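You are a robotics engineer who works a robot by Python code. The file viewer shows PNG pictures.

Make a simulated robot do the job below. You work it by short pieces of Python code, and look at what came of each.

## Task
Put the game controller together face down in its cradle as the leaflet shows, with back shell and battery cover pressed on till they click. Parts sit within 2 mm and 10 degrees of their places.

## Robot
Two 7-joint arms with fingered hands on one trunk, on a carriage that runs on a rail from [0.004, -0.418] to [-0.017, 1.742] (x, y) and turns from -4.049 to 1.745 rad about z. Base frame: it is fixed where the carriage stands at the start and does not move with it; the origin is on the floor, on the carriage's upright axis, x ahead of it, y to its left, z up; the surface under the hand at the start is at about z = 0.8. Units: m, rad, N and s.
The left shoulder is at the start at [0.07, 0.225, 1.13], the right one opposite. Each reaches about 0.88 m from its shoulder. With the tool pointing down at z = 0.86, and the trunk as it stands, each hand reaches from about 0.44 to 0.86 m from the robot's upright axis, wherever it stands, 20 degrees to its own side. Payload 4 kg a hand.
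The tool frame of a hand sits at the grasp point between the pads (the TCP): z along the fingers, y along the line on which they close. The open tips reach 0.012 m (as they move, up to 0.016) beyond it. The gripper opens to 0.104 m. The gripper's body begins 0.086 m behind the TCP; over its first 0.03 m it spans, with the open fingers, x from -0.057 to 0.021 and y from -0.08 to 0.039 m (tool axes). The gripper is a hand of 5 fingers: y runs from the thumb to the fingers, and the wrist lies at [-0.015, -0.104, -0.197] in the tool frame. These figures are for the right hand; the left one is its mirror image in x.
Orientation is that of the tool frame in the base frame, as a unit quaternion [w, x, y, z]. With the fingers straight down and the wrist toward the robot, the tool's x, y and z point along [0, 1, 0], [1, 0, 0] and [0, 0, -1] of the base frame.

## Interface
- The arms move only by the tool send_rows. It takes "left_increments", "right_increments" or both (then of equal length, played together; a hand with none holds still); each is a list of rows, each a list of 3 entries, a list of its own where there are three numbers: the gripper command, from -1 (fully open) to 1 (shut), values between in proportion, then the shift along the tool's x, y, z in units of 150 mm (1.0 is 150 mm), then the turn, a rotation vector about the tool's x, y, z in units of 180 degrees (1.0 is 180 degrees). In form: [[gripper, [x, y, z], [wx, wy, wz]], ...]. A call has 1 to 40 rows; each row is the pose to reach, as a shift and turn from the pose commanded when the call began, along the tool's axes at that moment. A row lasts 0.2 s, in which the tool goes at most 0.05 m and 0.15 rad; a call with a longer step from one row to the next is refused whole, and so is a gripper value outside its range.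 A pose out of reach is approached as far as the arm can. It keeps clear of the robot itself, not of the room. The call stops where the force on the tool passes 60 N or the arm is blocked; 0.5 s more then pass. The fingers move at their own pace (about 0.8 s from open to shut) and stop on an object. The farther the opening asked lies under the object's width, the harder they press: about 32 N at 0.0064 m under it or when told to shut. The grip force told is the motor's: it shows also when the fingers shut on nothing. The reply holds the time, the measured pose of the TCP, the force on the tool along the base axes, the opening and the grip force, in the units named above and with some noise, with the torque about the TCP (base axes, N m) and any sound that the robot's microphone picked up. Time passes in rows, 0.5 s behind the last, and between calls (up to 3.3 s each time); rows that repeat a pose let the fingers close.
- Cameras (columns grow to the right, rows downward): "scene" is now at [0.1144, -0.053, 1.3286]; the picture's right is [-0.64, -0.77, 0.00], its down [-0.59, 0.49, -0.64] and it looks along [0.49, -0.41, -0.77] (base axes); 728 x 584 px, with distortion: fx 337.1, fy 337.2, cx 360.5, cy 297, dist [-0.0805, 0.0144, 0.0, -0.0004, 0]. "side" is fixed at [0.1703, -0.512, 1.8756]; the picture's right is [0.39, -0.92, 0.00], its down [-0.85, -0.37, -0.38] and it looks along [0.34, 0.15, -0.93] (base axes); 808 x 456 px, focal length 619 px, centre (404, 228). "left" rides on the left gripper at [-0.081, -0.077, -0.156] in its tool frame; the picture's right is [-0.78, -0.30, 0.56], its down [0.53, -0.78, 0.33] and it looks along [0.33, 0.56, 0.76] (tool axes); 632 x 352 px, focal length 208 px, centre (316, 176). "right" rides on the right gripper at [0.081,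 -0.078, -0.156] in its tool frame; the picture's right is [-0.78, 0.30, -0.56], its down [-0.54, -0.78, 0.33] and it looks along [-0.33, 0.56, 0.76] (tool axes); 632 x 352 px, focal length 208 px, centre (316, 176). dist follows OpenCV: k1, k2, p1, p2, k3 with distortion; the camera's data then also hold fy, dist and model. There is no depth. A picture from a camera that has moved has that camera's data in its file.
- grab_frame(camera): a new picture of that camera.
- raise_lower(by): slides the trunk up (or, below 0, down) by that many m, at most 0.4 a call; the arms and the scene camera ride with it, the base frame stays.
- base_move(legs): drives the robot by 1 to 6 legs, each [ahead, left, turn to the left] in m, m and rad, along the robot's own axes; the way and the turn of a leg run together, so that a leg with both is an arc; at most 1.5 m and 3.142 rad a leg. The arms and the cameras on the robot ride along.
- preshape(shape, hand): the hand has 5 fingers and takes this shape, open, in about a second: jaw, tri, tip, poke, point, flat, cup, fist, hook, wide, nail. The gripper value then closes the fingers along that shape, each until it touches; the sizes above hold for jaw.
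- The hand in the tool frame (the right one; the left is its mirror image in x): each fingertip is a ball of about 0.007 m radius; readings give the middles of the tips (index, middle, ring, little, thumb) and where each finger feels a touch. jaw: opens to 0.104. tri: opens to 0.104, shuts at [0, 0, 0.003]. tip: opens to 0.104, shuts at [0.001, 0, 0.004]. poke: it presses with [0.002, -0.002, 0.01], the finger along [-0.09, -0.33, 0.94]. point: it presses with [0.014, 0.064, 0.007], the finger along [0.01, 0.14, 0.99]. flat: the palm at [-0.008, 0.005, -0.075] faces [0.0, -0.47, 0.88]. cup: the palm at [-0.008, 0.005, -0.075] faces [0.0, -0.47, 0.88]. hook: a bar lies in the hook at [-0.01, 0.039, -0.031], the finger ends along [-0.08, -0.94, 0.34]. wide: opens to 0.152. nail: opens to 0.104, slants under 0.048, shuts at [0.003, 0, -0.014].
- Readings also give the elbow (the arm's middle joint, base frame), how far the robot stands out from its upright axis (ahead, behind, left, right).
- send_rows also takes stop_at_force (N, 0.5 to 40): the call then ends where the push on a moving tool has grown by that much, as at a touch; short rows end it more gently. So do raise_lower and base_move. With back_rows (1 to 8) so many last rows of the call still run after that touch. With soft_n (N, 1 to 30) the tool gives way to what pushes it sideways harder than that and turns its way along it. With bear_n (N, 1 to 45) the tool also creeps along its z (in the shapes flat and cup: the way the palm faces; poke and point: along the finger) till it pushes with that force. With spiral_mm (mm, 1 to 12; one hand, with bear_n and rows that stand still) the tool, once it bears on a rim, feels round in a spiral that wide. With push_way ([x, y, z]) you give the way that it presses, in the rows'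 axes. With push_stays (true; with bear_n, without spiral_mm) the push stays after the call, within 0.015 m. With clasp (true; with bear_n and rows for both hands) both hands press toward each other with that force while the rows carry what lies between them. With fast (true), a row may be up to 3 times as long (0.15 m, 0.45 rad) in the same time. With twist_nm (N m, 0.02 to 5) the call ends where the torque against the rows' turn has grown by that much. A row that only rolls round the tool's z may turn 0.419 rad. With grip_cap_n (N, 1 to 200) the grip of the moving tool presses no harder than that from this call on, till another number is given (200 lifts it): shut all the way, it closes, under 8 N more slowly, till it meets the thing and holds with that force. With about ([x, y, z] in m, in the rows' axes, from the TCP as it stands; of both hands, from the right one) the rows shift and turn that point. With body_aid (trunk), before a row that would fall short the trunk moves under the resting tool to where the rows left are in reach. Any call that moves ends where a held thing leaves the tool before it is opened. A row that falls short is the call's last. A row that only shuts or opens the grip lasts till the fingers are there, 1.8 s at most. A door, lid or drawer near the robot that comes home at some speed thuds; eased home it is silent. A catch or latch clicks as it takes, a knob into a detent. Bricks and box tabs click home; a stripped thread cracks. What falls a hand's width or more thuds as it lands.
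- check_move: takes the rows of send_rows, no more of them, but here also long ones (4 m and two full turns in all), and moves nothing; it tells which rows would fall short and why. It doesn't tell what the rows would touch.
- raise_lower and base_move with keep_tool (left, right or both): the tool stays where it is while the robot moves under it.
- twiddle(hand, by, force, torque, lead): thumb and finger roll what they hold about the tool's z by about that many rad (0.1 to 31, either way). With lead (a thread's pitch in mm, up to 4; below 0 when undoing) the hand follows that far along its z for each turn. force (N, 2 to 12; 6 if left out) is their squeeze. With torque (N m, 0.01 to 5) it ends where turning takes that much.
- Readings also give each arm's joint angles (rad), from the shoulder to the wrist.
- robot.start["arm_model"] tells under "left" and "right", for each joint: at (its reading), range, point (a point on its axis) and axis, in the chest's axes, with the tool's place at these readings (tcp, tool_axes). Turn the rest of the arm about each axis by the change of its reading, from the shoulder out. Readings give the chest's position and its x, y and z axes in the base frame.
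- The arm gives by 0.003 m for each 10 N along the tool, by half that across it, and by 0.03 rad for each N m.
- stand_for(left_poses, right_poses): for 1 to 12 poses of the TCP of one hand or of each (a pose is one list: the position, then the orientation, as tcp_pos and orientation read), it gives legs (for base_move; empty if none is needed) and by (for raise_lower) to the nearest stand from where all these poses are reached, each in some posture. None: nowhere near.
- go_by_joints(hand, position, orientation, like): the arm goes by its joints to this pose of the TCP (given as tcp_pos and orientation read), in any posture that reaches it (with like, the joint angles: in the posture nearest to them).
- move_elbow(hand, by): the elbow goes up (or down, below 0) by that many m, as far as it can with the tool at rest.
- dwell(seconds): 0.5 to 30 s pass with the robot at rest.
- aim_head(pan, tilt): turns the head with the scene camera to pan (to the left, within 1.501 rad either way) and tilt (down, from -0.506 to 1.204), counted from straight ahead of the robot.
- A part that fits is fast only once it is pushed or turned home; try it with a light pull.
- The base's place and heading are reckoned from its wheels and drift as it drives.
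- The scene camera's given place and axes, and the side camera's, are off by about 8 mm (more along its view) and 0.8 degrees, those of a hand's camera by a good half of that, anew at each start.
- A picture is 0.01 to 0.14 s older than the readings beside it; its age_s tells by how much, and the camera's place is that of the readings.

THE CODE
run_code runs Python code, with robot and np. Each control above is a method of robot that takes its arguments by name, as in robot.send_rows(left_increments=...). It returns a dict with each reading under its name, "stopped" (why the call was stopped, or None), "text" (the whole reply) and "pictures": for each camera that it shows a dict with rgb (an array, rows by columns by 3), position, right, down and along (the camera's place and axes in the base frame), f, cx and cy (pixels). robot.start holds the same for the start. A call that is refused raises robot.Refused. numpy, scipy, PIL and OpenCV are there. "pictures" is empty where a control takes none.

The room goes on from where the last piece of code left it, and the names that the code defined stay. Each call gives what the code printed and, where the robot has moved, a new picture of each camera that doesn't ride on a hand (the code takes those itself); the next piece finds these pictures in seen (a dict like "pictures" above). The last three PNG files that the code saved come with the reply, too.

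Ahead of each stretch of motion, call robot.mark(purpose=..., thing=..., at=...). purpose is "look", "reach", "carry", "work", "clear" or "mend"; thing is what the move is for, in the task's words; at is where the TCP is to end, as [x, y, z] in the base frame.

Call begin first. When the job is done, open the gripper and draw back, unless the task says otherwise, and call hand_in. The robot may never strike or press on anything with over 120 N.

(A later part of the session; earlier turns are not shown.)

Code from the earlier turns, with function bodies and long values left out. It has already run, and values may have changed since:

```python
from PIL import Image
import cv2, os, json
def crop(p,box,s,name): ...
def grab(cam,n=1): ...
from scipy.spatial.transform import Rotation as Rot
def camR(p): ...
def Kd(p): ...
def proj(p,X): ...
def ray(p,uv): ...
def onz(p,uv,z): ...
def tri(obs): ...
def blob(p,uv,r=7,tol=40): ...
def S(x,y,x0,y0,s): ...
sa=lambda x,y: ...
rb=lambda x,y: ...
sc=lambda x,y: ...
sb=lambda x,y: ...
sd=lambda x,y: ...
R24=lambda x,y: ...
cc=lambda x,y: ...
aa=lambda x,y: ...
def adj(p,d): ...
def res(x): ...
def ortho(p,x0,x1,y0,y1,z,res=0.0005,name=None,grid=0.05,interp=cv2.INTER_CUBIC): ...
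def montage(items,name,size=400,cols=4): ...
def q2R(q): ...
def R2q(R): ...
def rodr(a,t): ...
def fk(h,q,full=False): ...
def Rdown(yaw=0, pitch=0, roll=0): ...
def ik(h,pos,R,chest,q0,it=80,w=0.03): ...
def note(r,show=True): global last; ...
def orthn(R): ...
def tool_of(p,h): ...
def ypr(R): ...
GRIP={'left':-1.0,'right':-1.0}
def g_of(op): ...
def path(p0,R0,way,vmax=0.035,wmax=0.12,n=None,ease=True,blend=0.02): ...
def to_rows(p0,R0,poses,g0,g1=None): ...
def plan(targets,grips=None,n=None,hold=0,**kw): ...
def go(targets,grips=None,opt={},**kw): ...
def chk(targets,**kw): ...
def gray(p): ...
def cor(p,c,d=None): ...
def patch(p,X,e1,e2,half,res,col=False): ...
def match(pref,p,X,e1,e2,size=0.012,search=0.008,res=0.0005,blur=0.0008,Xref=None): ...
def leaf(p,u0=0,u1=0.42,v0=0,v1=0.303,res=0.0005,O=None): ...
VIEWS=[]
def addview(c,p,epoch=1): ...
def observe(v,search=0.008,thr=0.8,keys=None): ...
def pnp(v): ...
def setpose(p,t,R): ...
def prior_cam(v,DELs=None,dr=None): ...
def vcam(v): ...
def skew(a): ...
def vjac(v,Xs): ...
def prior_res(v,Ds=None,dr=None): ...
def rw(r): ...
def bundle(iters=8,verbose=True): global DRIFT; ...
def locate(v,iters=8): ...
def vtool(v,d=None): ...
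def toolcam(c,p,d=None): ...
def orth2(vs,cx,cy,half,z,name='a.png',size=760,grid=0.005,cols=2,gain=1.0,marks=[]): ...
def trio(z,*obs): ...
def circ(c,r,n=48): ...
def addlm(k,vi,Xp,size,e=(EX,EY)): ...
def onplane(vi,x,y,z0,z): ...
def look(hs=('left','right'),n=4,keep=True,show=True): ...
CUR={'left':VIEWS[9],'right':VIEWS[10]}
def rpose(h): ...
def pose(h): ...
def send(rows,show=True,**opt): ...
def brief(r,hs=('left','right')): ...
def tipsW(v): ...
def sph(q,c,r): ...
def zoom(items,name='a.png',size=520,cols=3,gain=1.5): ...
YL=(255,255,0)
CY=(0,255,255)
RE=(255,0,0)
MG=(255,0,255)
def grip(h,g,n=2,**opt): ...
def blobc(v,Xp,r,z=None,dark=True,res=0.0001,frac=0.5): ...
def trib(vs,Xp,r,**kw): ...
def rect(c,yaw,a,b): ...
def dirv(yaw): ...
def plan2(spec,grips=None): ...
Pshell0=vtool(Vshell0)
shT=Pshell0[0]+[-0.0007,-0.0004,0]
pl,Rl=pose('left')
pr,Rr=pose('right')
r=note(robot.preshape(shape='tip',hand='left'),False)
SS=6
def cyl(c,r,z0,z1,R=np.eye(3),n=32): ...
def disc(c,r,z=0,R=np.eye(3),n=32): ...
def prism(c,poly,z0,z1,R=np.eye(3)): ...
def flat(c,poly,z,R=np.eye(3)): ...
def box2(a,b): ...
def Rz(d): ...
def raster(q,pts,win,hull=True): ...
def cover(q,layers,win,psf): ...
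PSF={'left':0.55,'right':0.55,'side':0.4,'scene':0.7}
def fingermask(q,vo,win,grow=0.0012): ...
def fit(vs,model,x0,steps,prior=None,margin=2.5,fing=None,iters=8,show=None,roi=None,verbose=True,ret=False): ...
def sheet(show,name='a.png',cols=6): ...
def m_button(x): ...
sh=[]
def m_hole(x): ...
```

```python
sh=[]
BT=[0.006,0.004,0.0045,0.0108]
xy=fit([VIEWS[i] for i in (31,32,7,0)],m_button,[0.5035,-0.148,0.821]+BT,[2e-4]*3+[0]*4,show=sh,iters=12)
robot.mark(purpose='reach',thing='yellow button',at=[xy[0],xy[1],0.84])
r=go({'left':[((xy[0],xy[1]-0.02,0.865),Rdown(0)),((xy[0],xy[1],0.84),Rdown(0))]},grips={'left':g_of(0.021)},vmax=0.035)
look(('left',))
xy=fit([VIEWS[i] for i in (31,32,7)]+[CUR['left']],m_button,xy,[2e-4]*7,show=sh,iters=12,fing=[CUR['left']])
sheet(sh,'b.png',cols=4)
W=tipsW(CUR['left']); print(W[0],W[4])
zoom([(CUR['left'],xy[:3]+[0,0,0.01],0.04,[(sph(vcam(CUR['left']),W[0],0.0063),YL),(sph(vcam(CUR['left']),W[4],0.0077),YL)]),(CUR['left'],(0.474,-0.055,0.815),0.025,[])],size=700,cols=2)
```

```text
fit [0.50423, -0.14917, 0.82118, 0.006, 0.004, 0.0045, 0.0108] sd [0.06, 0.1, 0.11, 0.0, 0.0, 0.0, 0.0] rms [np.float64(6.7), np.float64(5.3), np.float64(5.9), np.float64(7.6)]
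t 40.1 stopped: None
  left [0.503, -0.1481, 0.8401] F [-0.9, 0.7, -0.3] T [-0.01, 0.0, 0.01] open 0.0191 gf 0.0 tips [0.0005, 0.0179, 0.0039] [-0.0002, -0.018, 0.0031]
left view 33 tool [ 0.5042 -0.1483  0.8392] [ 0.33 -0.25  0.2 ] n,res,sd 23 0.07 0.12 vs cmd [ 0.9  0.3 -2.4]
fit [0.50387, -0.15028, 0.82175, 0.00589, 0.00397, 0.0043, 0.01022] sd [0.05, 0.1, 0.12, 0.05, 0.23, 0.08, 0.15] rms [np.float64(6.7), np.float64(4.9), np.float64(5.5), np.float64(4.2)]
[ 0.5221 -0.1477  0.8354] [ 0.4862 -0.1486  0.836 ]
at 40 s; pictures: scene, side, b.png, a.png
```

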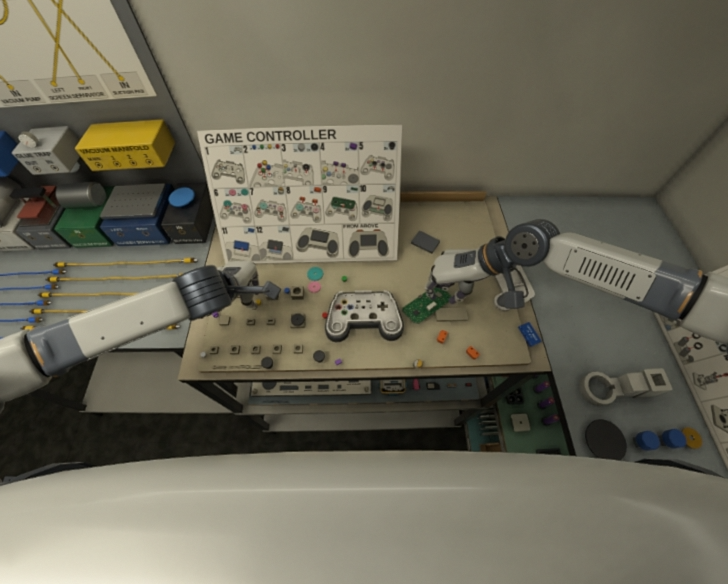

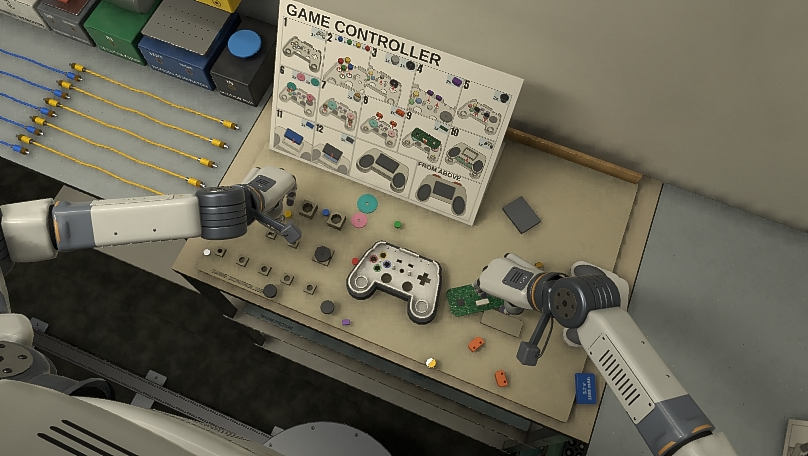

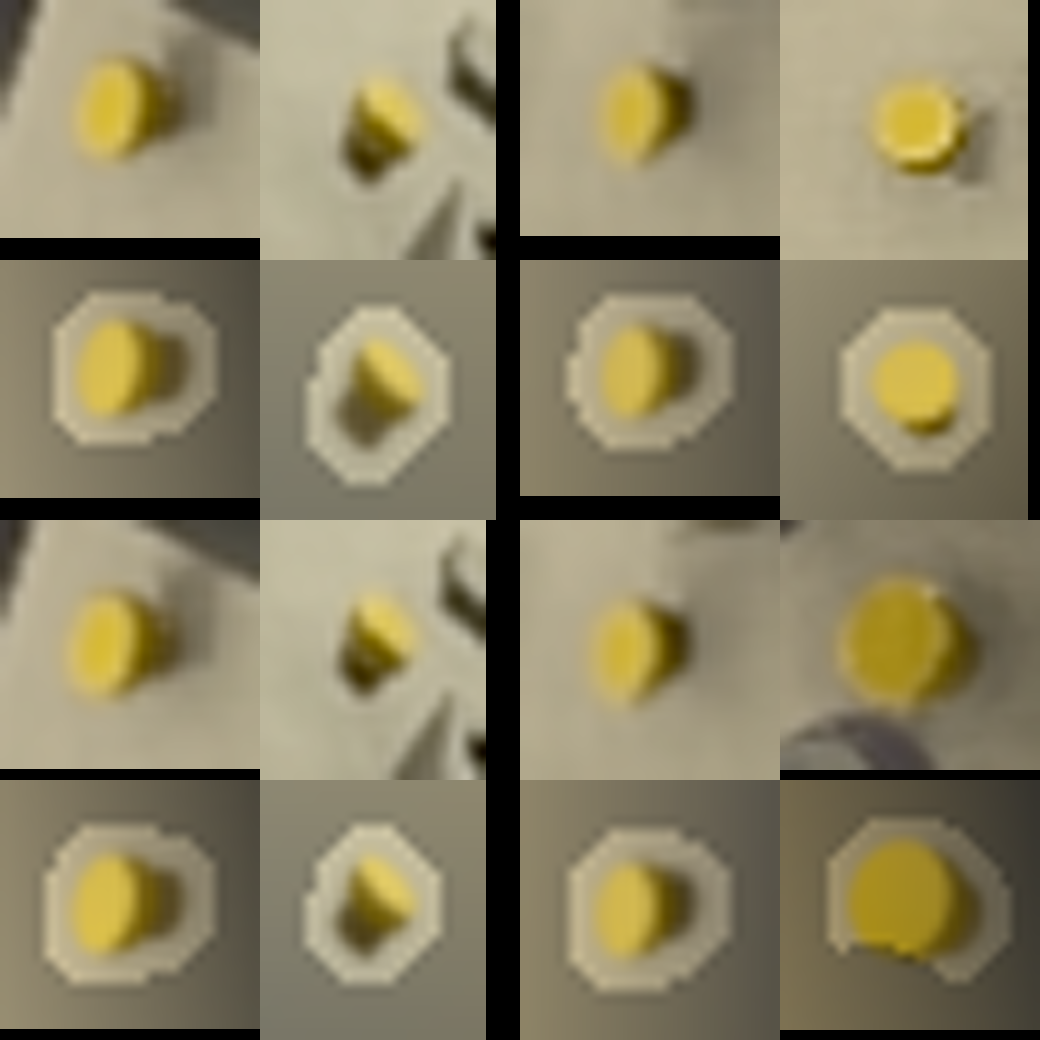

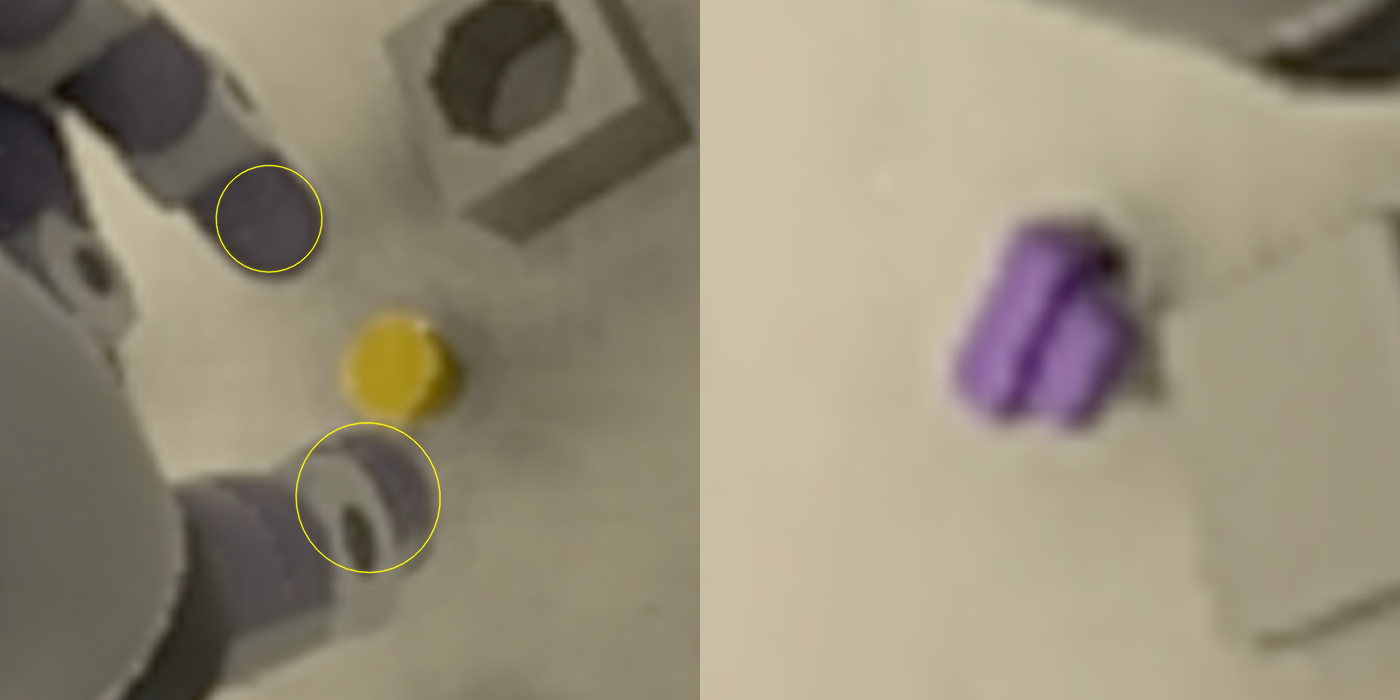

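```python
xy=fit([CUR['left']],m_button,[0.504,-0.150,0.8211]+BT,[2e-4,2e-4,0]+[0]*4,fing=[CUR['left']])
tg=np.array([xy[0],xy[1],0.8242])
robot.mark(purpose='reach',thing='yellow button',at=tg.tolist())
r=go({'left':[(tg,Rdown(0))]},n=3)
look(('left',))
W=tipsW(CUR['left']); print(W[0],W[4],vtool(CUR['left'])[0]-tg)
zoom([(CUR['left'],xy[:3],0.03,[(sph(vcam(CUR['left']),W[0],0.0063),YL),(sph(vcam(CUR['left']),W[4],0.0077),YL)])],size=600,cols=1)
```

```text
fit [0.50436, -0.14979, 0.8211, 0.006, 0.004, 0.0045, 0.0108] sd [0.09, 0.09, 0.0, 0.0, 0.0, 0.0, 0.0] rms [np.float64(4.3)]
t 41.1 stopped: None
  left [0.5028, -0.1495, 0.8249] F [-0.1, -0.2, 0.5] T [0.0, -0.01, 0.0] open 0.0184 gf 0.0 tips [0.0005, 0.0179, 0.0039] [-0.0002, -0.018, 0.0031]
left view 34 tool [ 0.5041 -0.1495  0.8244] [-0.1   0.3   0.25] n,res,sd 20 0.07 0.12 vs cmd [ 0.7  0.6 -2.2]
[ 0.522  -0.1491  0.8204] [ 0.4861 -0.1497  0.8214] [-0.0003  0.0002  0.0002]
at 41 s; pictures: scene, side, a.png
```

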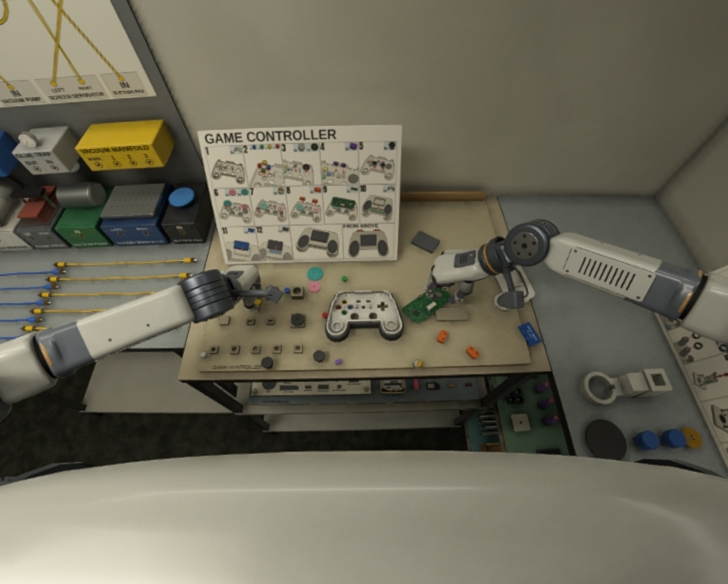

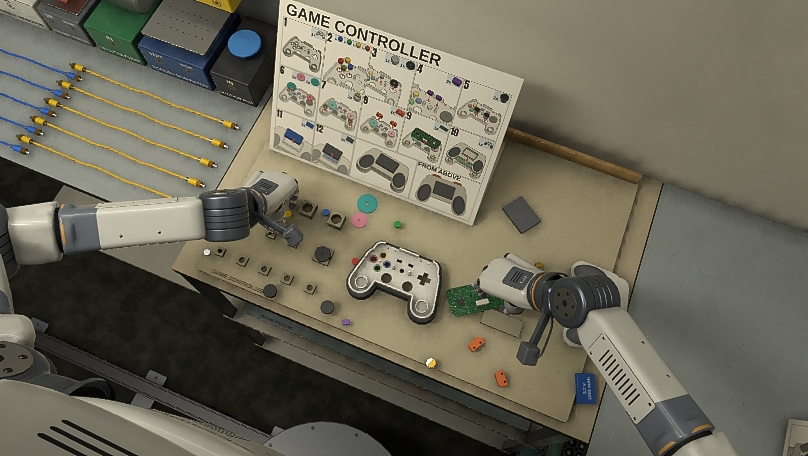

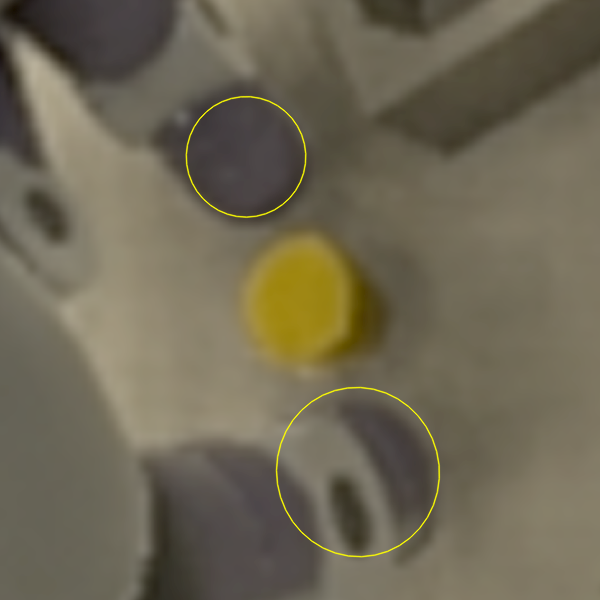

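```python
r=send({'left_increments':[[g_of(0.0),[0,0,0.0006/0.15],[0,0,0]]]*3},grip_cap_n=3)
look(('left',)); Va=CUR['left']
robot.mark(purpose='carry',thing='yellow button',at=[0.5,-0.15,0.845])
p,R=pose('left')
r=go({'left':[(p+[0,0,0.02],R)]},n=3)
look(('left',)); Vb=CUR['left']
sh=[]
for v in (Va,Vb):
    p,R=vtool(v); x=fit([v],m_button,list(p-[0,0,0.0028])+BT+[0,0],[2e-4,2e-4,0]+[0]*4+[0.03,0.03],fing=[v],show=sh,prior=[1]*7+[0.2,0.2]); print(R.T@(x[:3]-p))
sheet(sh,'b.png',2)
zoom([(v,vtool(v)[0],0.03,[]) for v in (Va,Vb)],size=600,cols=2)
```

```text
t 42.3 stopped: None
  left [0.5028, -0.1499, 0.8254] F [-0.3, -0.9, 0.8] T [0.0, -0.02, 0.02] open 0.0098 gf 3.1 tips [-0.0015, 0.0116, 0.004] [-0.0003, -0.0118, 0.0021]
  > left_mean force: [-0.17, -0.21, 0.27]
  > left_touch: [[-0.0015, 0.0068, 0.004], -, -, -, [-0.0003, -0.0071, 0.003]]
  > right_mean force: [-0.08, 0.25, 0.14]
left view 35 tool [ 0.5041 -0.1499  0.8249] [-0.1   0.27 -0.23] n,res,sd 20 0.07 0.12 vs cmd [ 0.7  0.2 -1. ]
t 43.3 stopped: None
  left [0.504, -0.1489, 0.8452] F [0.2, 0.0, 0.0] T [-0.02, 0.0, 0.01] open 0.0099 gf 2.5 tips [-0.0015, 0.0116, 0.004] [-0.0003, -0.0118, 0.0021]
  > left_touch: [[-0.0019, 0.0071, 0.0046], -, -, -, [-0.0001, -0.0064, 0.0025]]
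left view 36 tool [ 0.5038 -0.1501  0.8452] [-0.09  0.23 -0.27] n,res,sd 23 0.05 0.12 vs cmd [ 0.5  0.1 -0.8]
fit [0.50473, -0.15039, 0.82214, 0.006, 0.004, 0.0045, 0.0108, 0.06368, 0.02524] sd [0.31, 0.15, 0.0, 0.0, 0.0, 0.0, 0.0, 29.36, 50.68] rms [np.float64(3.7)]
[-0.0004  0.0007  0.0028]
fit [0.50405, -0.15034, 0.84239, 0.006, 0.004, 0.0045, 0.0108, 0.04614, -0.08314] sd [0.3, 0.14, 0.0, 0.0, 0.0, 0.0, 0.0, 24.12, 42.67] rms [np.float64(3.1)]
[-0.0002  0.0002  0.0028]
at 43 s; pictures: scene, side, b.png, a.png
```

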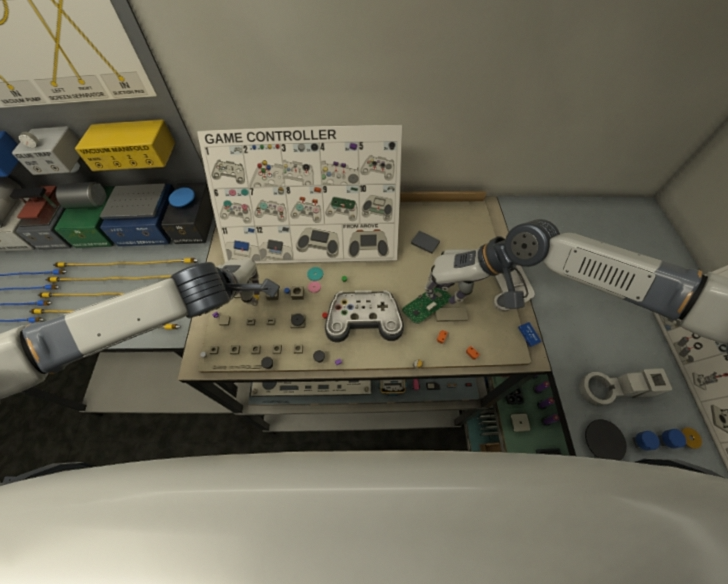

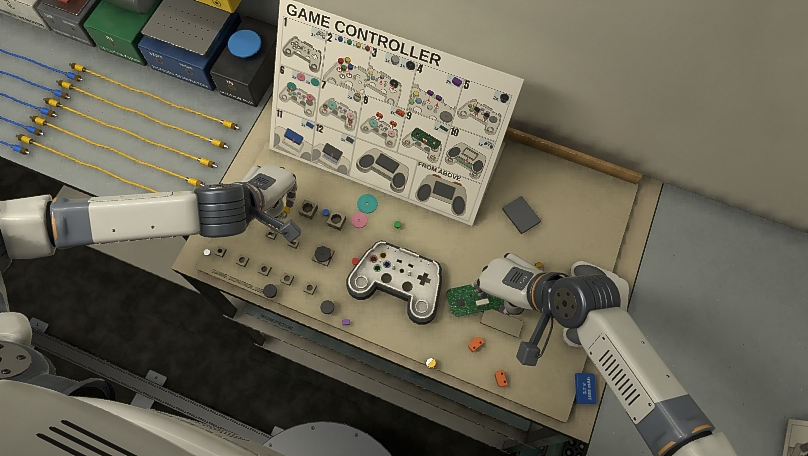

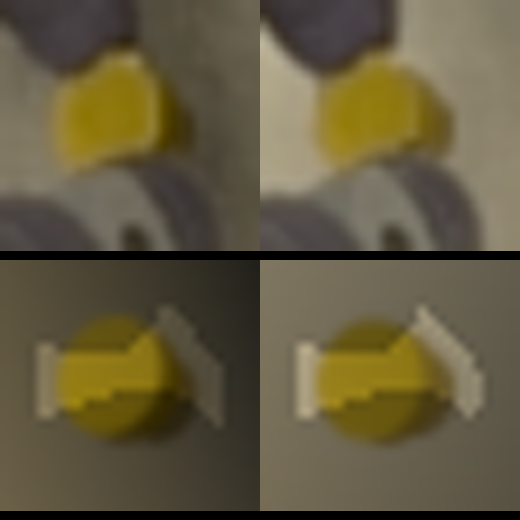

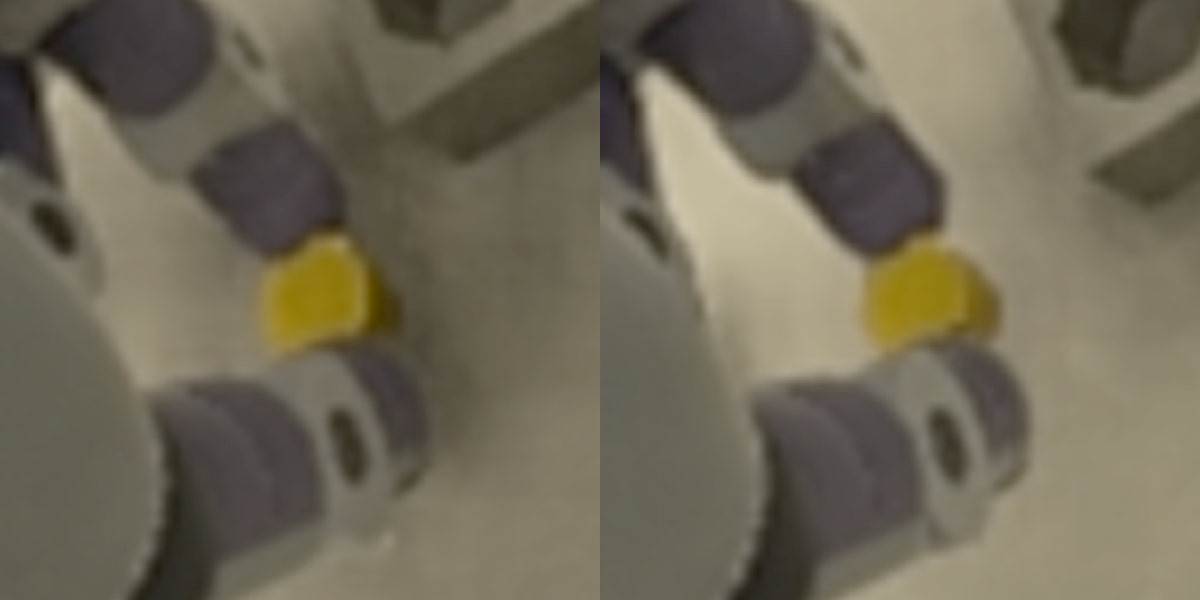

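```python
Vs2=addview('side',grab('side',6)); observe(Vs2,0.004); locate(Vs2)
look(('right',),n=8)
def m_hole(x):
    c=x[:3]; rr,ri,rh,th=x[3:7]
    return [disc(c,rr),disc(c,ri),disc(c,rh),[disc(c,rh),disc(c,rh,-th)]]
def m_plain(x):
    c=x[:3]; rh,th=x[3:5]
    return [disc(c,rh),[disc(c,rh),disc(c,rh,-th)]]
def cross2(L,w): a,b=L/2,w/2; return np.array([[a,b],[a,-b],[b,-b],[b,-a],[-b,-a],[-b,-b],[-a,-b],[-a,b],[-b,b],[-b,a],[b,a],[b,b]])
def m_cross(x):
    c=x[:3]; P=cross2(x[3],x[4]); R=Rz(np.degrees(x[6]))
    return [(flat(c,P,0,R),),[(flat(c,P,0,R),),(flat(c,P,-x[5],R),)]]
def m_slot(x):
    c=x[:3]; P=box2(x[3],x[4]); R=Rz(np.degrees(x[6]))
    return [flat(c,P,0,R),[flat(c,P,0,R),flat(c,P,-x[5],R)]]
sh=[]; vs=[VIEWS[31],CUR['right'],VIEWS[36]]
HO={}
for k,c in {'Y':(0.4965,-0.3455),'G':(0.4705,-0.3456),'R':(0.4835,-0.3325),'B':(0.4838,-0.3585)}.items():
    HO[k]=fit(vs if k!='B' else [vs[0],vs[2]],m_hole,[*c,0.8288,0.0074,0.006,0.0049,0.002],[2e-4]*3+[2e-4,0,2e-4,0],show=sh,margin=1.2,iters=10)
HO['H']=fit([vs[0],vs[2]],m_plain,[0.4835,-0.3875,0.8288,0.004,0.002],[2e-4]*5,show=sh,margin=1.5,iters=10)
HO['S1']=fit(vs,m_plain,[0.4605,-0.3675,0.8288,0.0095,0.002],[2e-4]*5,show=sh,margin=1.2,iters=10)
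HO['S2']=fit(vs,m_plain,[0.4605,-0.4075,0.8288,0.0095,0.002],[2e-4]*5,show=sh,margin=1.2,iters=10)
HO['D']=fit(vs,m_cross,[0.484,-0.4295,0.8288,0.0235,0.0085,0.002,0.01],[2e-4]*6+[0.02],show=sh,margin=1.5,iters=10)
HO['E1']=fit(vs,m_slot,[0.4975,-0.3765,0.8288,0.005,0.0095,0.002,0.01],[2e-4]*5+[0,0],show=sh,margin=1.5,iters=10)
HO['E2']=fit(vs,m_slot,[0.4975,-0.398,0.8288,0.005,0.0095,0.002,0.01],[2e-4]*5+[0,0],show=sh,margin=1.5,iters=10)
sheet(sh,'a.png',7)
zoom([(v,(0.485,-0.365,0.83),0.045,[]) for v in vs+[VIEWS[11]]],'b.png',size=750,cols=2,gain=1.5)
```

```text
right view 38 tool [ 0.4827 -0.5548  0.8646] [75.21 -0.25  0.16] n,res,sd 71 0.03 0.14 vs cmd [-1.1 -0.7  0.1]
fit [0.49654, -0.34518, 0.829, 0.00733, 0.006, 0.00512, 0.002] sd [0.03, 0.04, 0.06, 0.03, 0.0, 0.02, 0.0] rms [np.float64(4.1), np.float64(6.0), np.float64(4.8)]
fit [0.47066, -0.34556, 0.82875, 0.00728, 0.006, 0.00509, 0.002] sd [0.01, 0.03, 0.04, 0.01, 0.0, 0.02, 0.0] rms [np.float64(3.5), np.float64(5.8), np.float64(5.1)]
fit [0.48357, -0.33242, 0.82877, 0.00722, 0.006, 0.00512, 0.002] sd [0.03, 0.04, 0.06, 0.02, 0.0, 0.03, 0.0] rms [np.float64(4.3), np.float64(8.4), np.float64(6.4)]
fit [0.48379, -0.35848, 0.82872, 0.00724, 0.006, 0.00511, 0.002] sd [0.02, 0.04, 0.06, 0.01, 0.0, 0.02, 0.0] rms [np.float64(4.9), np.float64(6.0)]
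Traceback (most recent call last):
  File "code35", line 21, in <module>
    HO['H']=fit([vs[0],vs[2]],m_plain,[0.4835,-0.3875,0.8288,0.004,0.002],[2e-4]*5,show=sh,margin=1.5,iters=10)
            ~~~^^^^^^^^^^^^^^^^^^^^^^^^^^^^^^^^^^^^^^^^^^^^^^^^^^^^^^^^^^^^^^^^^^^^^^^^^^^^^^^^^^^^^^^^^^^^^^^^
  File "code31", line 45, in fit
    m=cv2.resize(raster(q,pts,win),win[2:],interpolation=cv2.INTER_AREA)>0.01
                 ~~~~~~^^^^^^^^^^^
  File "code31", line 13, in raster
    u0,v0,w,h=win; uv=(proj(q,pts)-[u0,v0]+.5)*SS-.5; m=np.zeros((h*SS,w*SS),np.uint8)
                                                        ~~~~~~~~^^^^^^^^^^^^^^^^^^^^^^
ValueError: negative dimensions are not allowed
at 43 s; pictures: none, as the robot has not moved
```

```python
def inview(v,c,m=8):
    q=vcam(v); u=proj(q,c)[0]; H,W=q['rgb'].shape[:2]
    return (np.array(c)-q['position'])@q['along']>0.05 and m<u[0]<W-m and m<u[1]<H-m
_fit=fit
def fit(vs,model,x0,*a,**k): return _fit([v for v in vs if inview(v,x0[:3])],model,x0,*a,**k)
vs=[VIEWS[31],CUR['right'],Vs2]
HO['H']=fit([vs[0],vs[2]],m_plain,[0.4835,-0.3875,0.8288,0.004,0.002],[2e-4,2e-4,0,2e-4,0],show=sh,margin=1.5,iters=10)
HO['S1']=fit(vs,m_plain,[0.4605,-0.3675,0.8288,0.0095,0.002],[2e-4]*5,show=sh,margin=1.2,iters=10)
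HO['S2']=fit(vs,m_plain,[0.4605,-0.4075,0.8288,0.0095,0.002],[2e-4]*5,show=sh,margin=1.2,iters=10)
HO['D']=fit(vs,m_cross,[0.484,-0.4295,0.8288,0.0235,0.0085,0.002,0.01],[2e-4]*6+[0.02],show=sh,margin=1.5,iters=10)
HO['E1']=fit(vs,m_slot,[0.4975,-0.3765,0.8288,0.005,0.0095,0.002,0.01],[2e-4]*5+[0,0],show=sh,margin=1.5,iters=10)
HO['E2']=fit(vs,m_slot,[0.4975,-0.398,0.8288,0.005,0.0095,0.002,0.01],[2e-4]*5+[0,0],show=sh,margin=1.5,iters=10)
sheet(sh,'a.png',7)
zoom([(v,(0.485,-0.365,0.83),0.045,[]) for v in [VIEWS[31],CUR['right'],VIEWS[36],VIEWS[11]]],'b.png',size=750,cols=2,gain=1.5)
```

```text
fit [0.48288, -0.3876, 0.8288, 0.00376, 0.002] sd [0.05, 0.04, 0.0, 0.04, 0.0] rms [np.float64(3.3), np.float64(5.9)]
fit [0.45981, -0.36774, 0.82893, 0.00947, 0.00081] sd [0.03, 0.04, 0.07, 0.03, 0.1] rms [np.float64(4.0), np.float64(5.9), np.float64(8.3)]
fit [0.45998, -0.40781, 0.82878, 0.00912, 0.00019] sd [0.03, 0.03, 0.05, 0.03, 0.12] rms [np.float64(4.1), np.float64(6.3), np.float64(6.8)]
fit [0.48429, -0.42947, 0.82886, 0.02329, 0.00819, 0.00079, 0.01017] sd [0.02, 0.02, 0.05, 0.05, 0.04, 0.09, 1.67] rms [np.float64(4.3), np.float64(6.2), np.float64(7.7)]
fit [0.49772, -0.37644, 0.82893, 0.00456, 0.00858, 0.002, 0.01] sd [0.06, 0.05, 0.1, 0.12, 0.09, 0.0, 0.0] rms [np.float64(4.6), np.float64(6.0), np.float64(7.8)]
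fit [0.49796, -0.39845, 0.82892, 0.00464, 0.00866, 0.002, 0.01] sd [0.07, 0.05, 0.11, 0.1, 0.08, 0.0, 0.0] rms [np.float64(3.9), np.float64(5.5), np.float64(7.1)]
at 43 s; pictures: b.png
```

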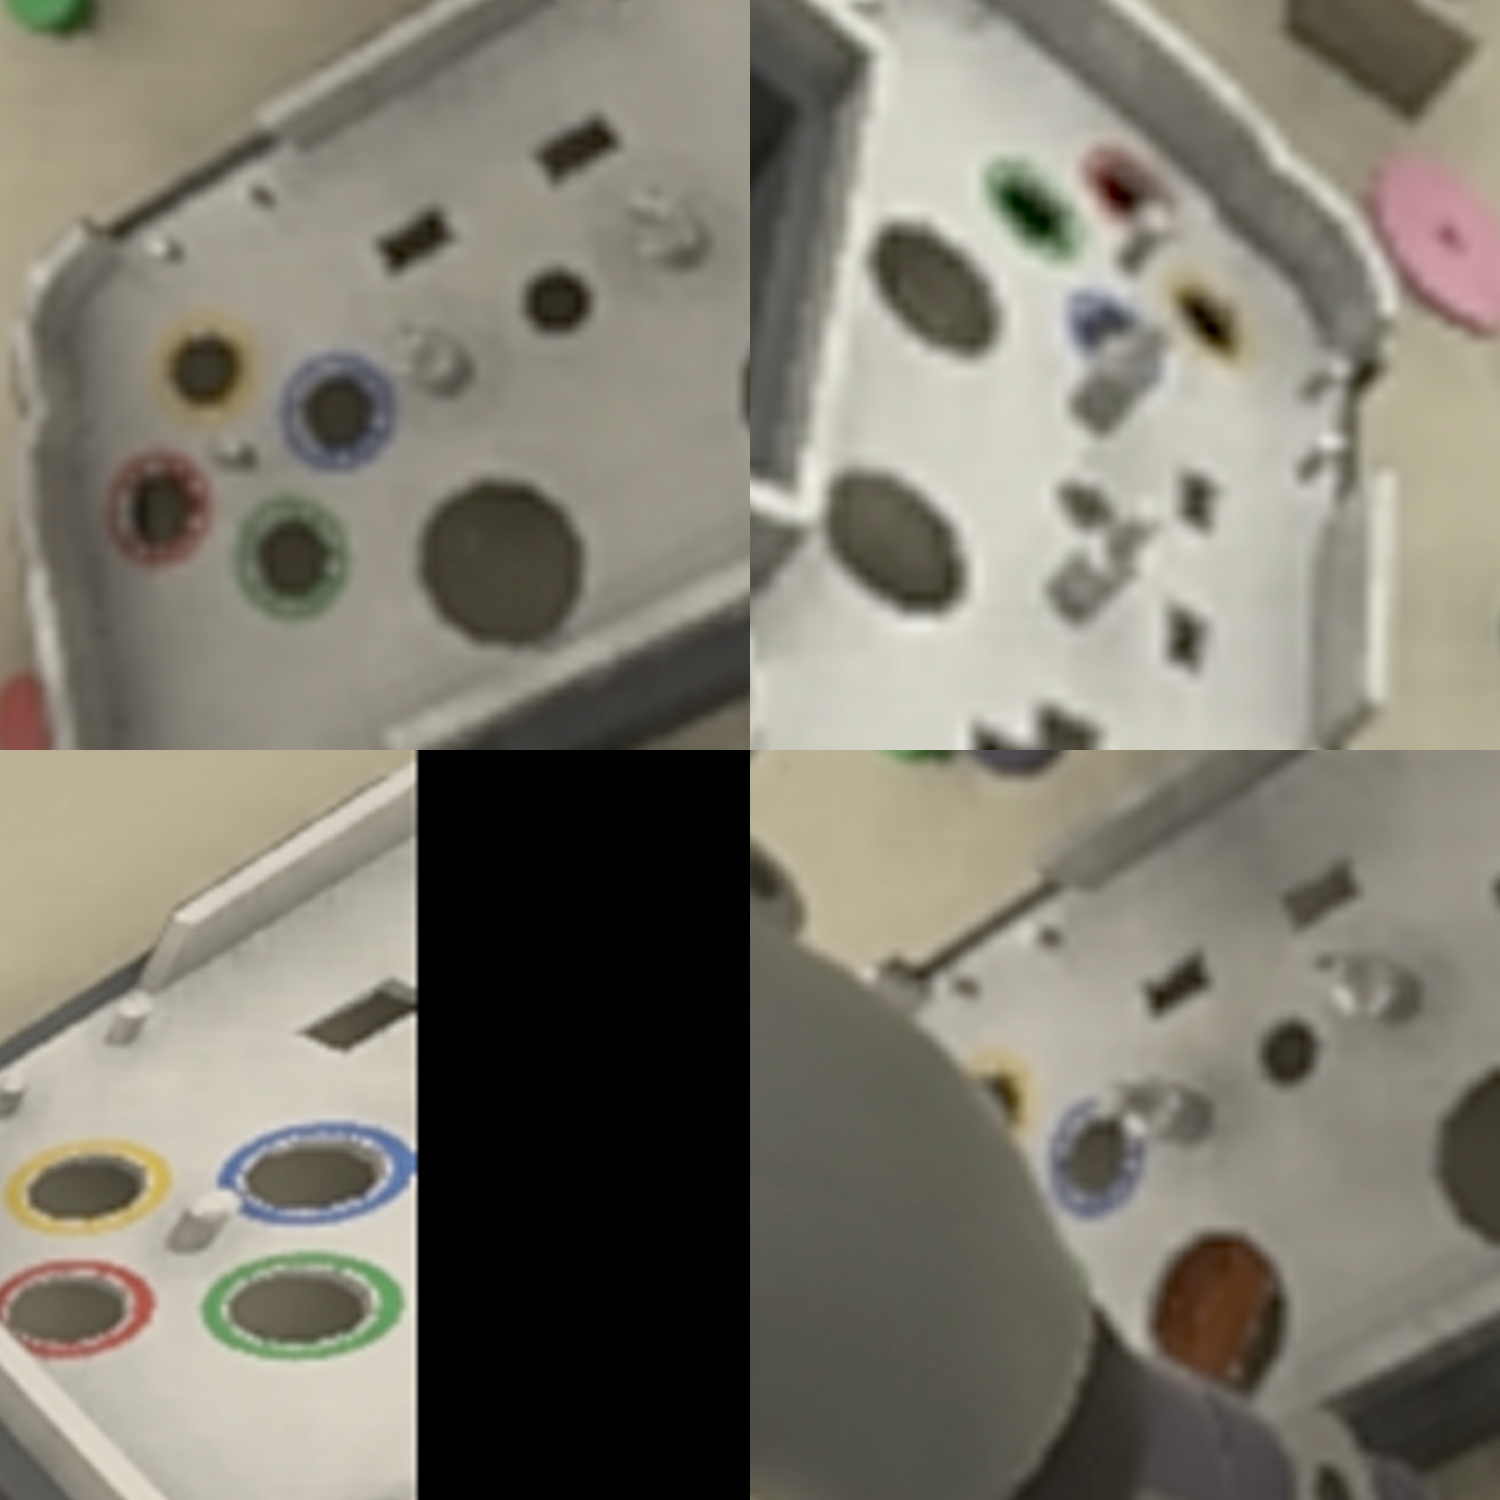

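```python
ZF=0.8288; ZM=0.8102
SHL={'Y':(0.013,0.042),'G':(-0.013,0.042),'R':(0,0.055),'B':(0,0.029),'H':(-0.001,0),'S1':(-0.024,0.020),'S2':(-0.024,-0.020),'D':(0,-0.042),'E1':(0.014,0.011),'E2':(0.014,-0.011),'C':(0,0.042)}
SHELL=np.array([0.48396,-0.38746,0.44])
def sw(k,z=ZF,S_=None):
    S_=SHELL if S_ is None else S_; l=SHL[k] if isinstance(k,str) else k
    return np.r_[S_[:2],z]+Rz(S_[2])@np.r_[l[0],l[1],0]
for k in HO: print(k,((HO[k][:3]-sw(k))*1000).round(2))
def holefit(v,k,fing=None,show=None):
    c=list(sw(k)); yw=np.radians(SHELL[2]); kw=dict(show=show,verbose=False,fing=fing,iters=6)
    if k in 'YGRB': return _fit([v],m_hole,c+[0.00727,0.006,0.0051,0.002],[2e-4,2e-4,0,0,0,0,0],margin=1.2,**kw)
    if k=='H': return _fit([v],m_plain,c+[0.0040,0.002],[2e-4,2e-4,0,0,0],margin=1.5,**kw)
    if k[0]=='S': return _fit([v],m_plain,c+[0.0095,0.002],[2e-4,2e-4,0,0,0],margin=1.2,**kw)
    if k=='D': return _fit([v],m_cross,c+[0.0238,0.0087,0.002,yw],[2e-4,2e-4,0,0,0,0,0],margin=1.5,**kw)
    return _fit([v],m_slot,c+[0.005,0.009,0.002,yw],[2e-4,2e-4,0,0,0,0,0],margin=1.5,**kw)
def shellcheck(v,keys,show=None):
    out={}
    for k in keys:
        if inview(v,sw(k),12): out[k]=((holefit(v,k,fing=[CUR['left'],CUR['right']],show=show)[:2]-sw(k)[:2])*1000).round(2).tolist()
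    print(v['c'],out); return out
tg=sw('Y',0.8500)
robot.mark(purpose='carry',thing='yellow button',at=tg.tolist())
r=go({'left':[((0.502,-0.19,0.868),Rdown(-15)),(tg+[0,0.02,0.018],Rdown(-66)),(tg,Rdown(-70))]},vmax=0.03)
print(r['left_elbow'],r['left_joint angles'])
look(n=6)
shellcheck(CUR['left'],['G','R','B','D','S1','S2']); shellcheck(CUR['right'],['D','S1','S2'])
p,R=vtool(CUR['left'])
zoom([(v,p-[0,0,0.012],0.03,[(circ(sw('Y'),0.0051),CY)]) for v in (CUR['left'],CUR['right'])],size=750,cols=2)
```

```text
Y [-0.1   0.18  0.2 ]
G [ 0.02  0.   -0.05]
R [ 0.03  0.04 -0.03]
B [ 0.05 -0.02 -0.08]
H [-0.08 -0.13  0.  ]
S1 [ 0.   -0.09  0.13]
S2 [-0.14 -0.16 -0.02]
D [ 0.01 -0.01  0.06]
E1 [-0.15 -0.08  0.13]
E2 [-0.08 -0.1   0.12]
t 46.2 stopped: None
  left [0.4953, -0.3447, 0.8489] F [-0.5, -0.3, 0.4] T [0.0, 0.02, 0.0] open 0.0099 gf 3.0 tips [-0.0015, 0.0116, 0.004] [-0.0003, -0.0118, 0.0021]
  > left_touch: [[-0.0004, 0.0076, 0.0039], -, -, -, [-0.0003, -0.0056, 0.0033]]
[0.3239, 0.022, 1.1498] [1.037, 0.613, -1.609, 1.641, 1.201, -0.634, -0.173]
left view 39 tool [ 0.4962 -0.3454  0.8491] [-70.3    0.09  -0.03] n,res,sd 18 0.09 0.13 vs cmd [ 0.9  0.  -1.2]
right view 40 tool [ 0.4828 -0.5547  0.8645] [75.22 -0.24  0.15] n,res,sd 59 0.03 0.12 vs cmd [-1.  -0.7 -0. ]
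left {'G': [0.17, 0.11], 'R': [0.27, 0.06], 'B': [0.19, 0.07], 'D': [0.36, -0.16], 'S1': [-0.01, 0.02], 'S2': [-0.01, 0.13]}
right {'D': [0.34, 0.47], 'S1': [0.28, 0.1], 'S2': [-0.02, 0.25]}
at 46 s; pictures: scene, side, a.png
```

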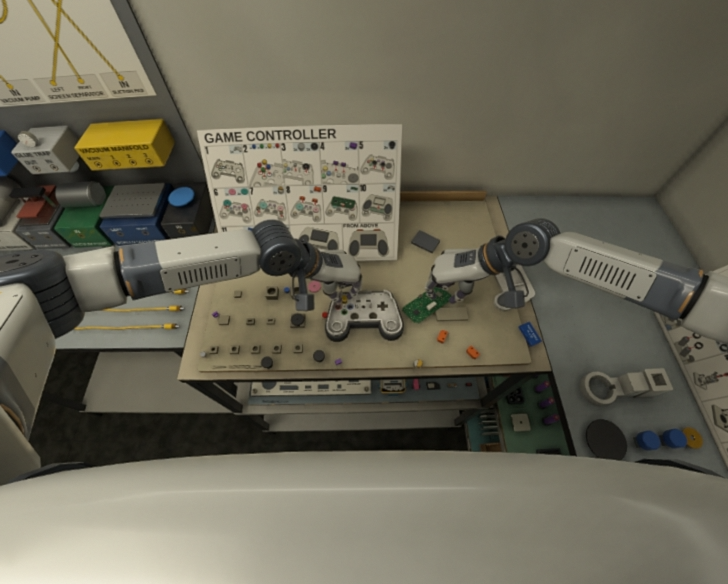

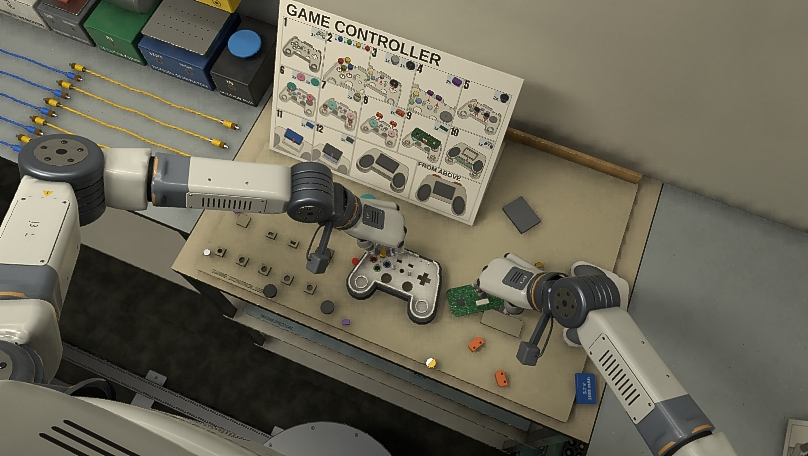

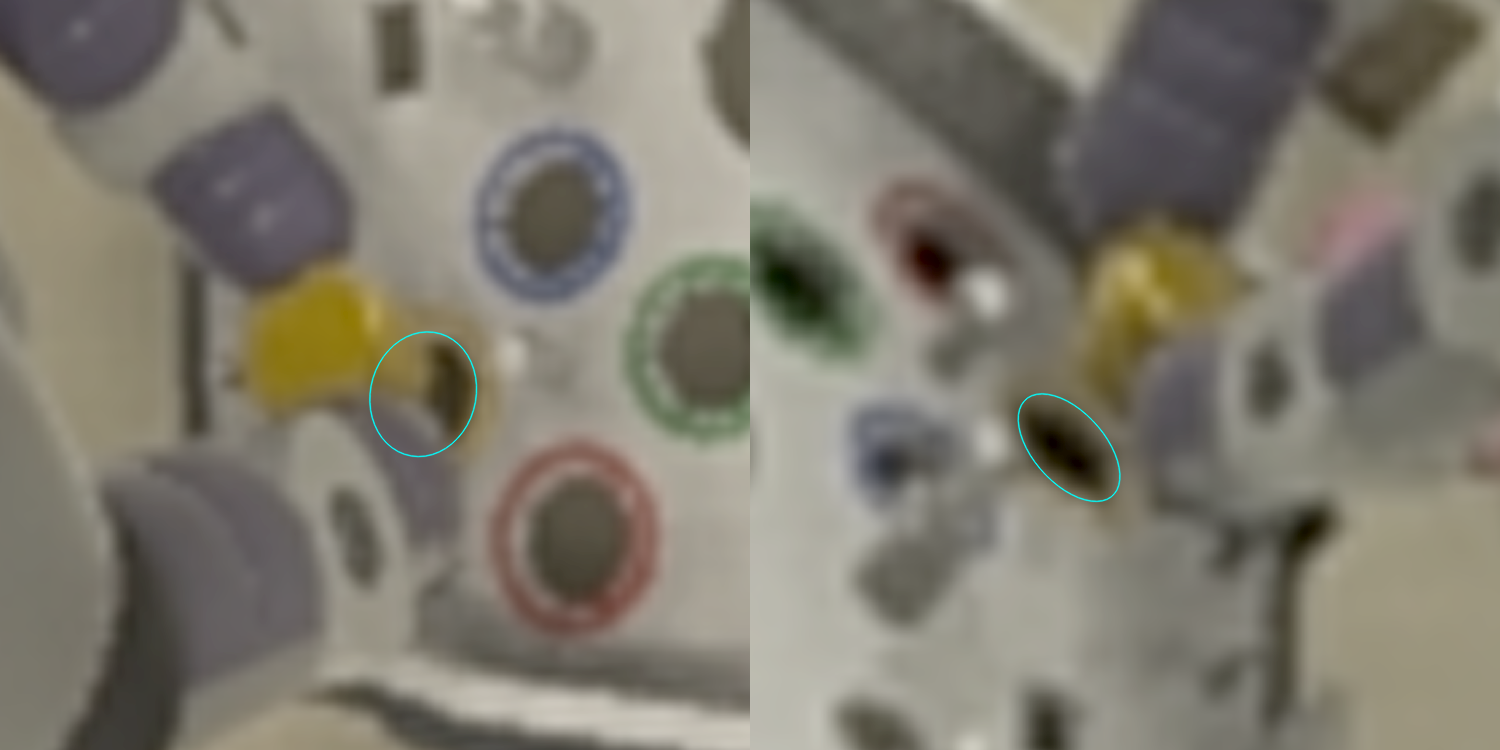

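```python
GROW=[-0.0008]
def fingermask(q,vo,win,grow=None):
    grow=GROW[0]; p,R=vtool(vo); m=np.zeros((win[3]*SS,win[2]*SS),np.float32)
    for j,r,sg in [(0,0.0063,1),(4,0.0077,-1)]:
        t=vo['tips'][j]; d=np.array([0,sg*0.5,-0.86]) if vo['shape']!='nail' else np.array([0,sg*0.85,-0.5])
        W=[R@(t+d*s)+p for s in (0,0.018,0.03)]
        if min((w-q['position'])@q['along'] for w in W)<0.04: continue
        P=np.vstack([sph(q,w,rr+grow) for w,rr in zip(W,[r,r+0.002,r+0.003])]); m=np.maximum(m,raster(q,P,win))
    return cv2.resize(m,(win[2],win[3]),interpolation=cv2.INTER_AREA)<0.05
def wire_button(x):
    c=x[:3]; rf,tf,rs,H=x[3:7]; R=Rot.from_rotvec([x[7],x[8],0]).as_matrix() if len(x)>7 else np.eye(3)
    cl=lambda a:np.vstack([a,a[:1]])
    return [(cl(disc(c,rf,0,R)),RE),(cl(disc(c,rf,-tf,R)),MG),(cl(disc(c,rs,-H,R)),MG)],c+R@[0,0,-H]
sh=[]
p,R=vtool(CUR['left']); c0=p+R@[-0.0003,0.0002,0.0038]
x=fit([CUR['left'],CUR['right']],m_button,list(c0)+BT+[0,0],[2e-4]*3+[0]*4+[0.03,0.03],fing=[CUR['left']],show=sh,prior=[.001,.001,.0007]+[1]*4+[0.1,0.1],margin=1.5)
print(R.T@(x[:3]-p)); w,b=wire_button(x); print('bottom',b,(b-sw('Y'))*1000)
sheet(sh,'b.png',2)
zoom([(v,p-[0,0,0.01],0.02,w) for v in (CUR['left'],CUR['right'])],size=650,cols=2)
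```

```text
fit [0.49688, -0.34568, 0.84507, 0.006, 0.004, 0.0045, 0.0108, -0.08631, -0.0241] sd [0.3, 0.25, 0.36, 0.0, 0.0, 0.0, 0.0, 52.85, 47.3] rms [np.float64(5.7), np.float64(9.4)]
[0.0005 0.0005 0.004 ]
bottom [ 0.4971 -0.3466  0.8343] [ 0.4983 -1.2478  5.5157]
at 46 s; pictures: b.png, a.png
```

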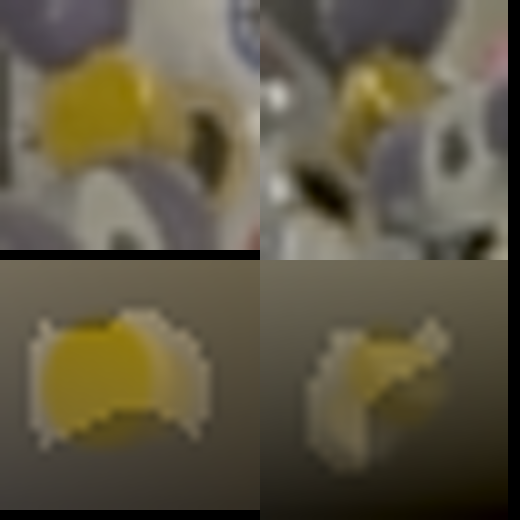

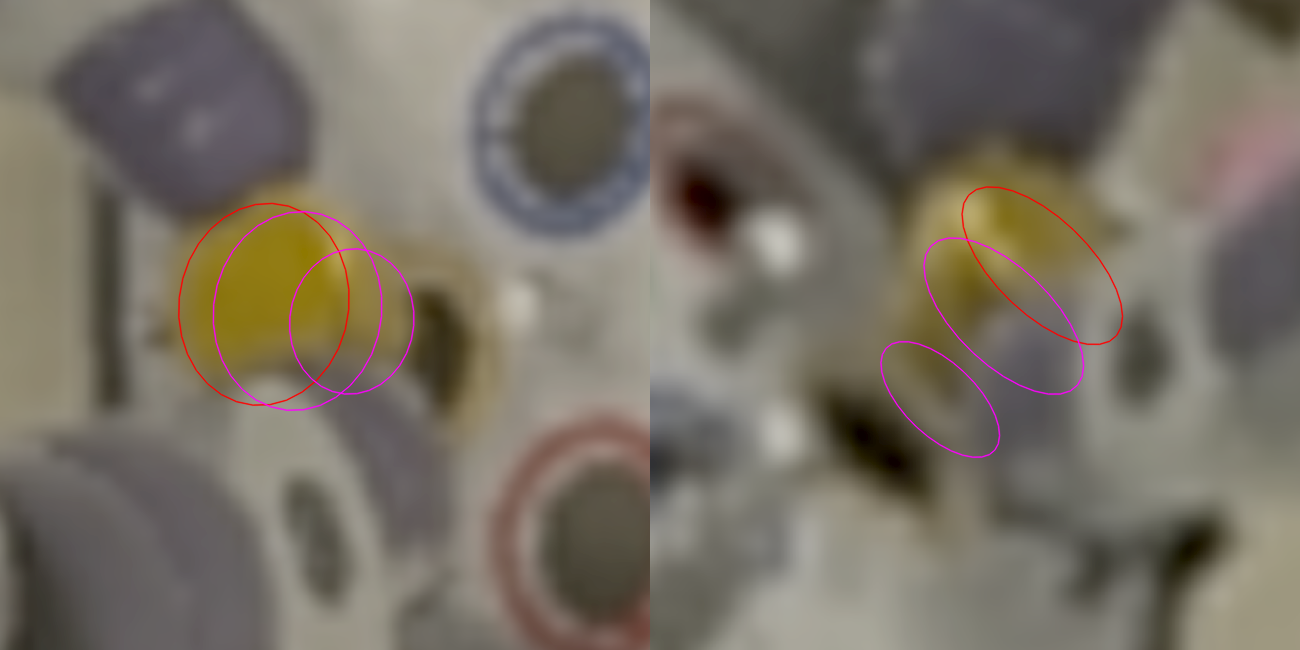

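```python
def chan(v,fn):
    """copy of a view whose picture is one colour-derived channel"""
    w=dict(v); p=dict(v['p']); f=fn(p['f32']).astype(np.float32); p['f32']=np.repeat(f[...,None],3,2); p['rgb']=np.clip(p['f32'],0,255).astype(np.uint8); p.pop('g',None); w['p']=p; return w
yel=lambda I:((I[...,0]+I[...,1])/2-I[...,2])*1.5
p,R=vtool(CUR['left']); c0=p+R@[-0.0003,0.0005,0.0036]
x0=list(c0)+BT+[0,0]; w,b=wire_button(np.array(x0)); W=tipsW(CUR['left'])
zoom([(v,p-[0,0,0.008],0.02,w+[(sph(vcam(v),W[0],0.0063),CY),(sph(vcam(v),W[4],0.0077),CY)]) for v in (CUR['left'],CUR['right'],chan(CUR['left'],yel),chan(CUR['right'],yel))],size=600,cols=2,gain=1.2)
print(vcam(CUR['right'])['position'],proj(vcam(CUR['right']),[c0,c0+[.001,0,0],c0+[0,.001,0],c0+[0,0,.001]]))
print(proj(vcam(CUR['left']),[c0,c0+[.001,0,0],c0+[0,.001,0],c0+[0,0,.001]]))
```

```text
[ 0.3844 -0.6154  1.0173] [[331.5529  75.1686]
 [332.0976  75.5341]
 [331.591   74.7103]
 [331.9683  74.6857]]
[[320.6495 217.1866]
 [319.7598 217.3392]
 [320.6774 218.2392]
 [320.0772 216.9882]]
at 46 s; pictures: a.png
```

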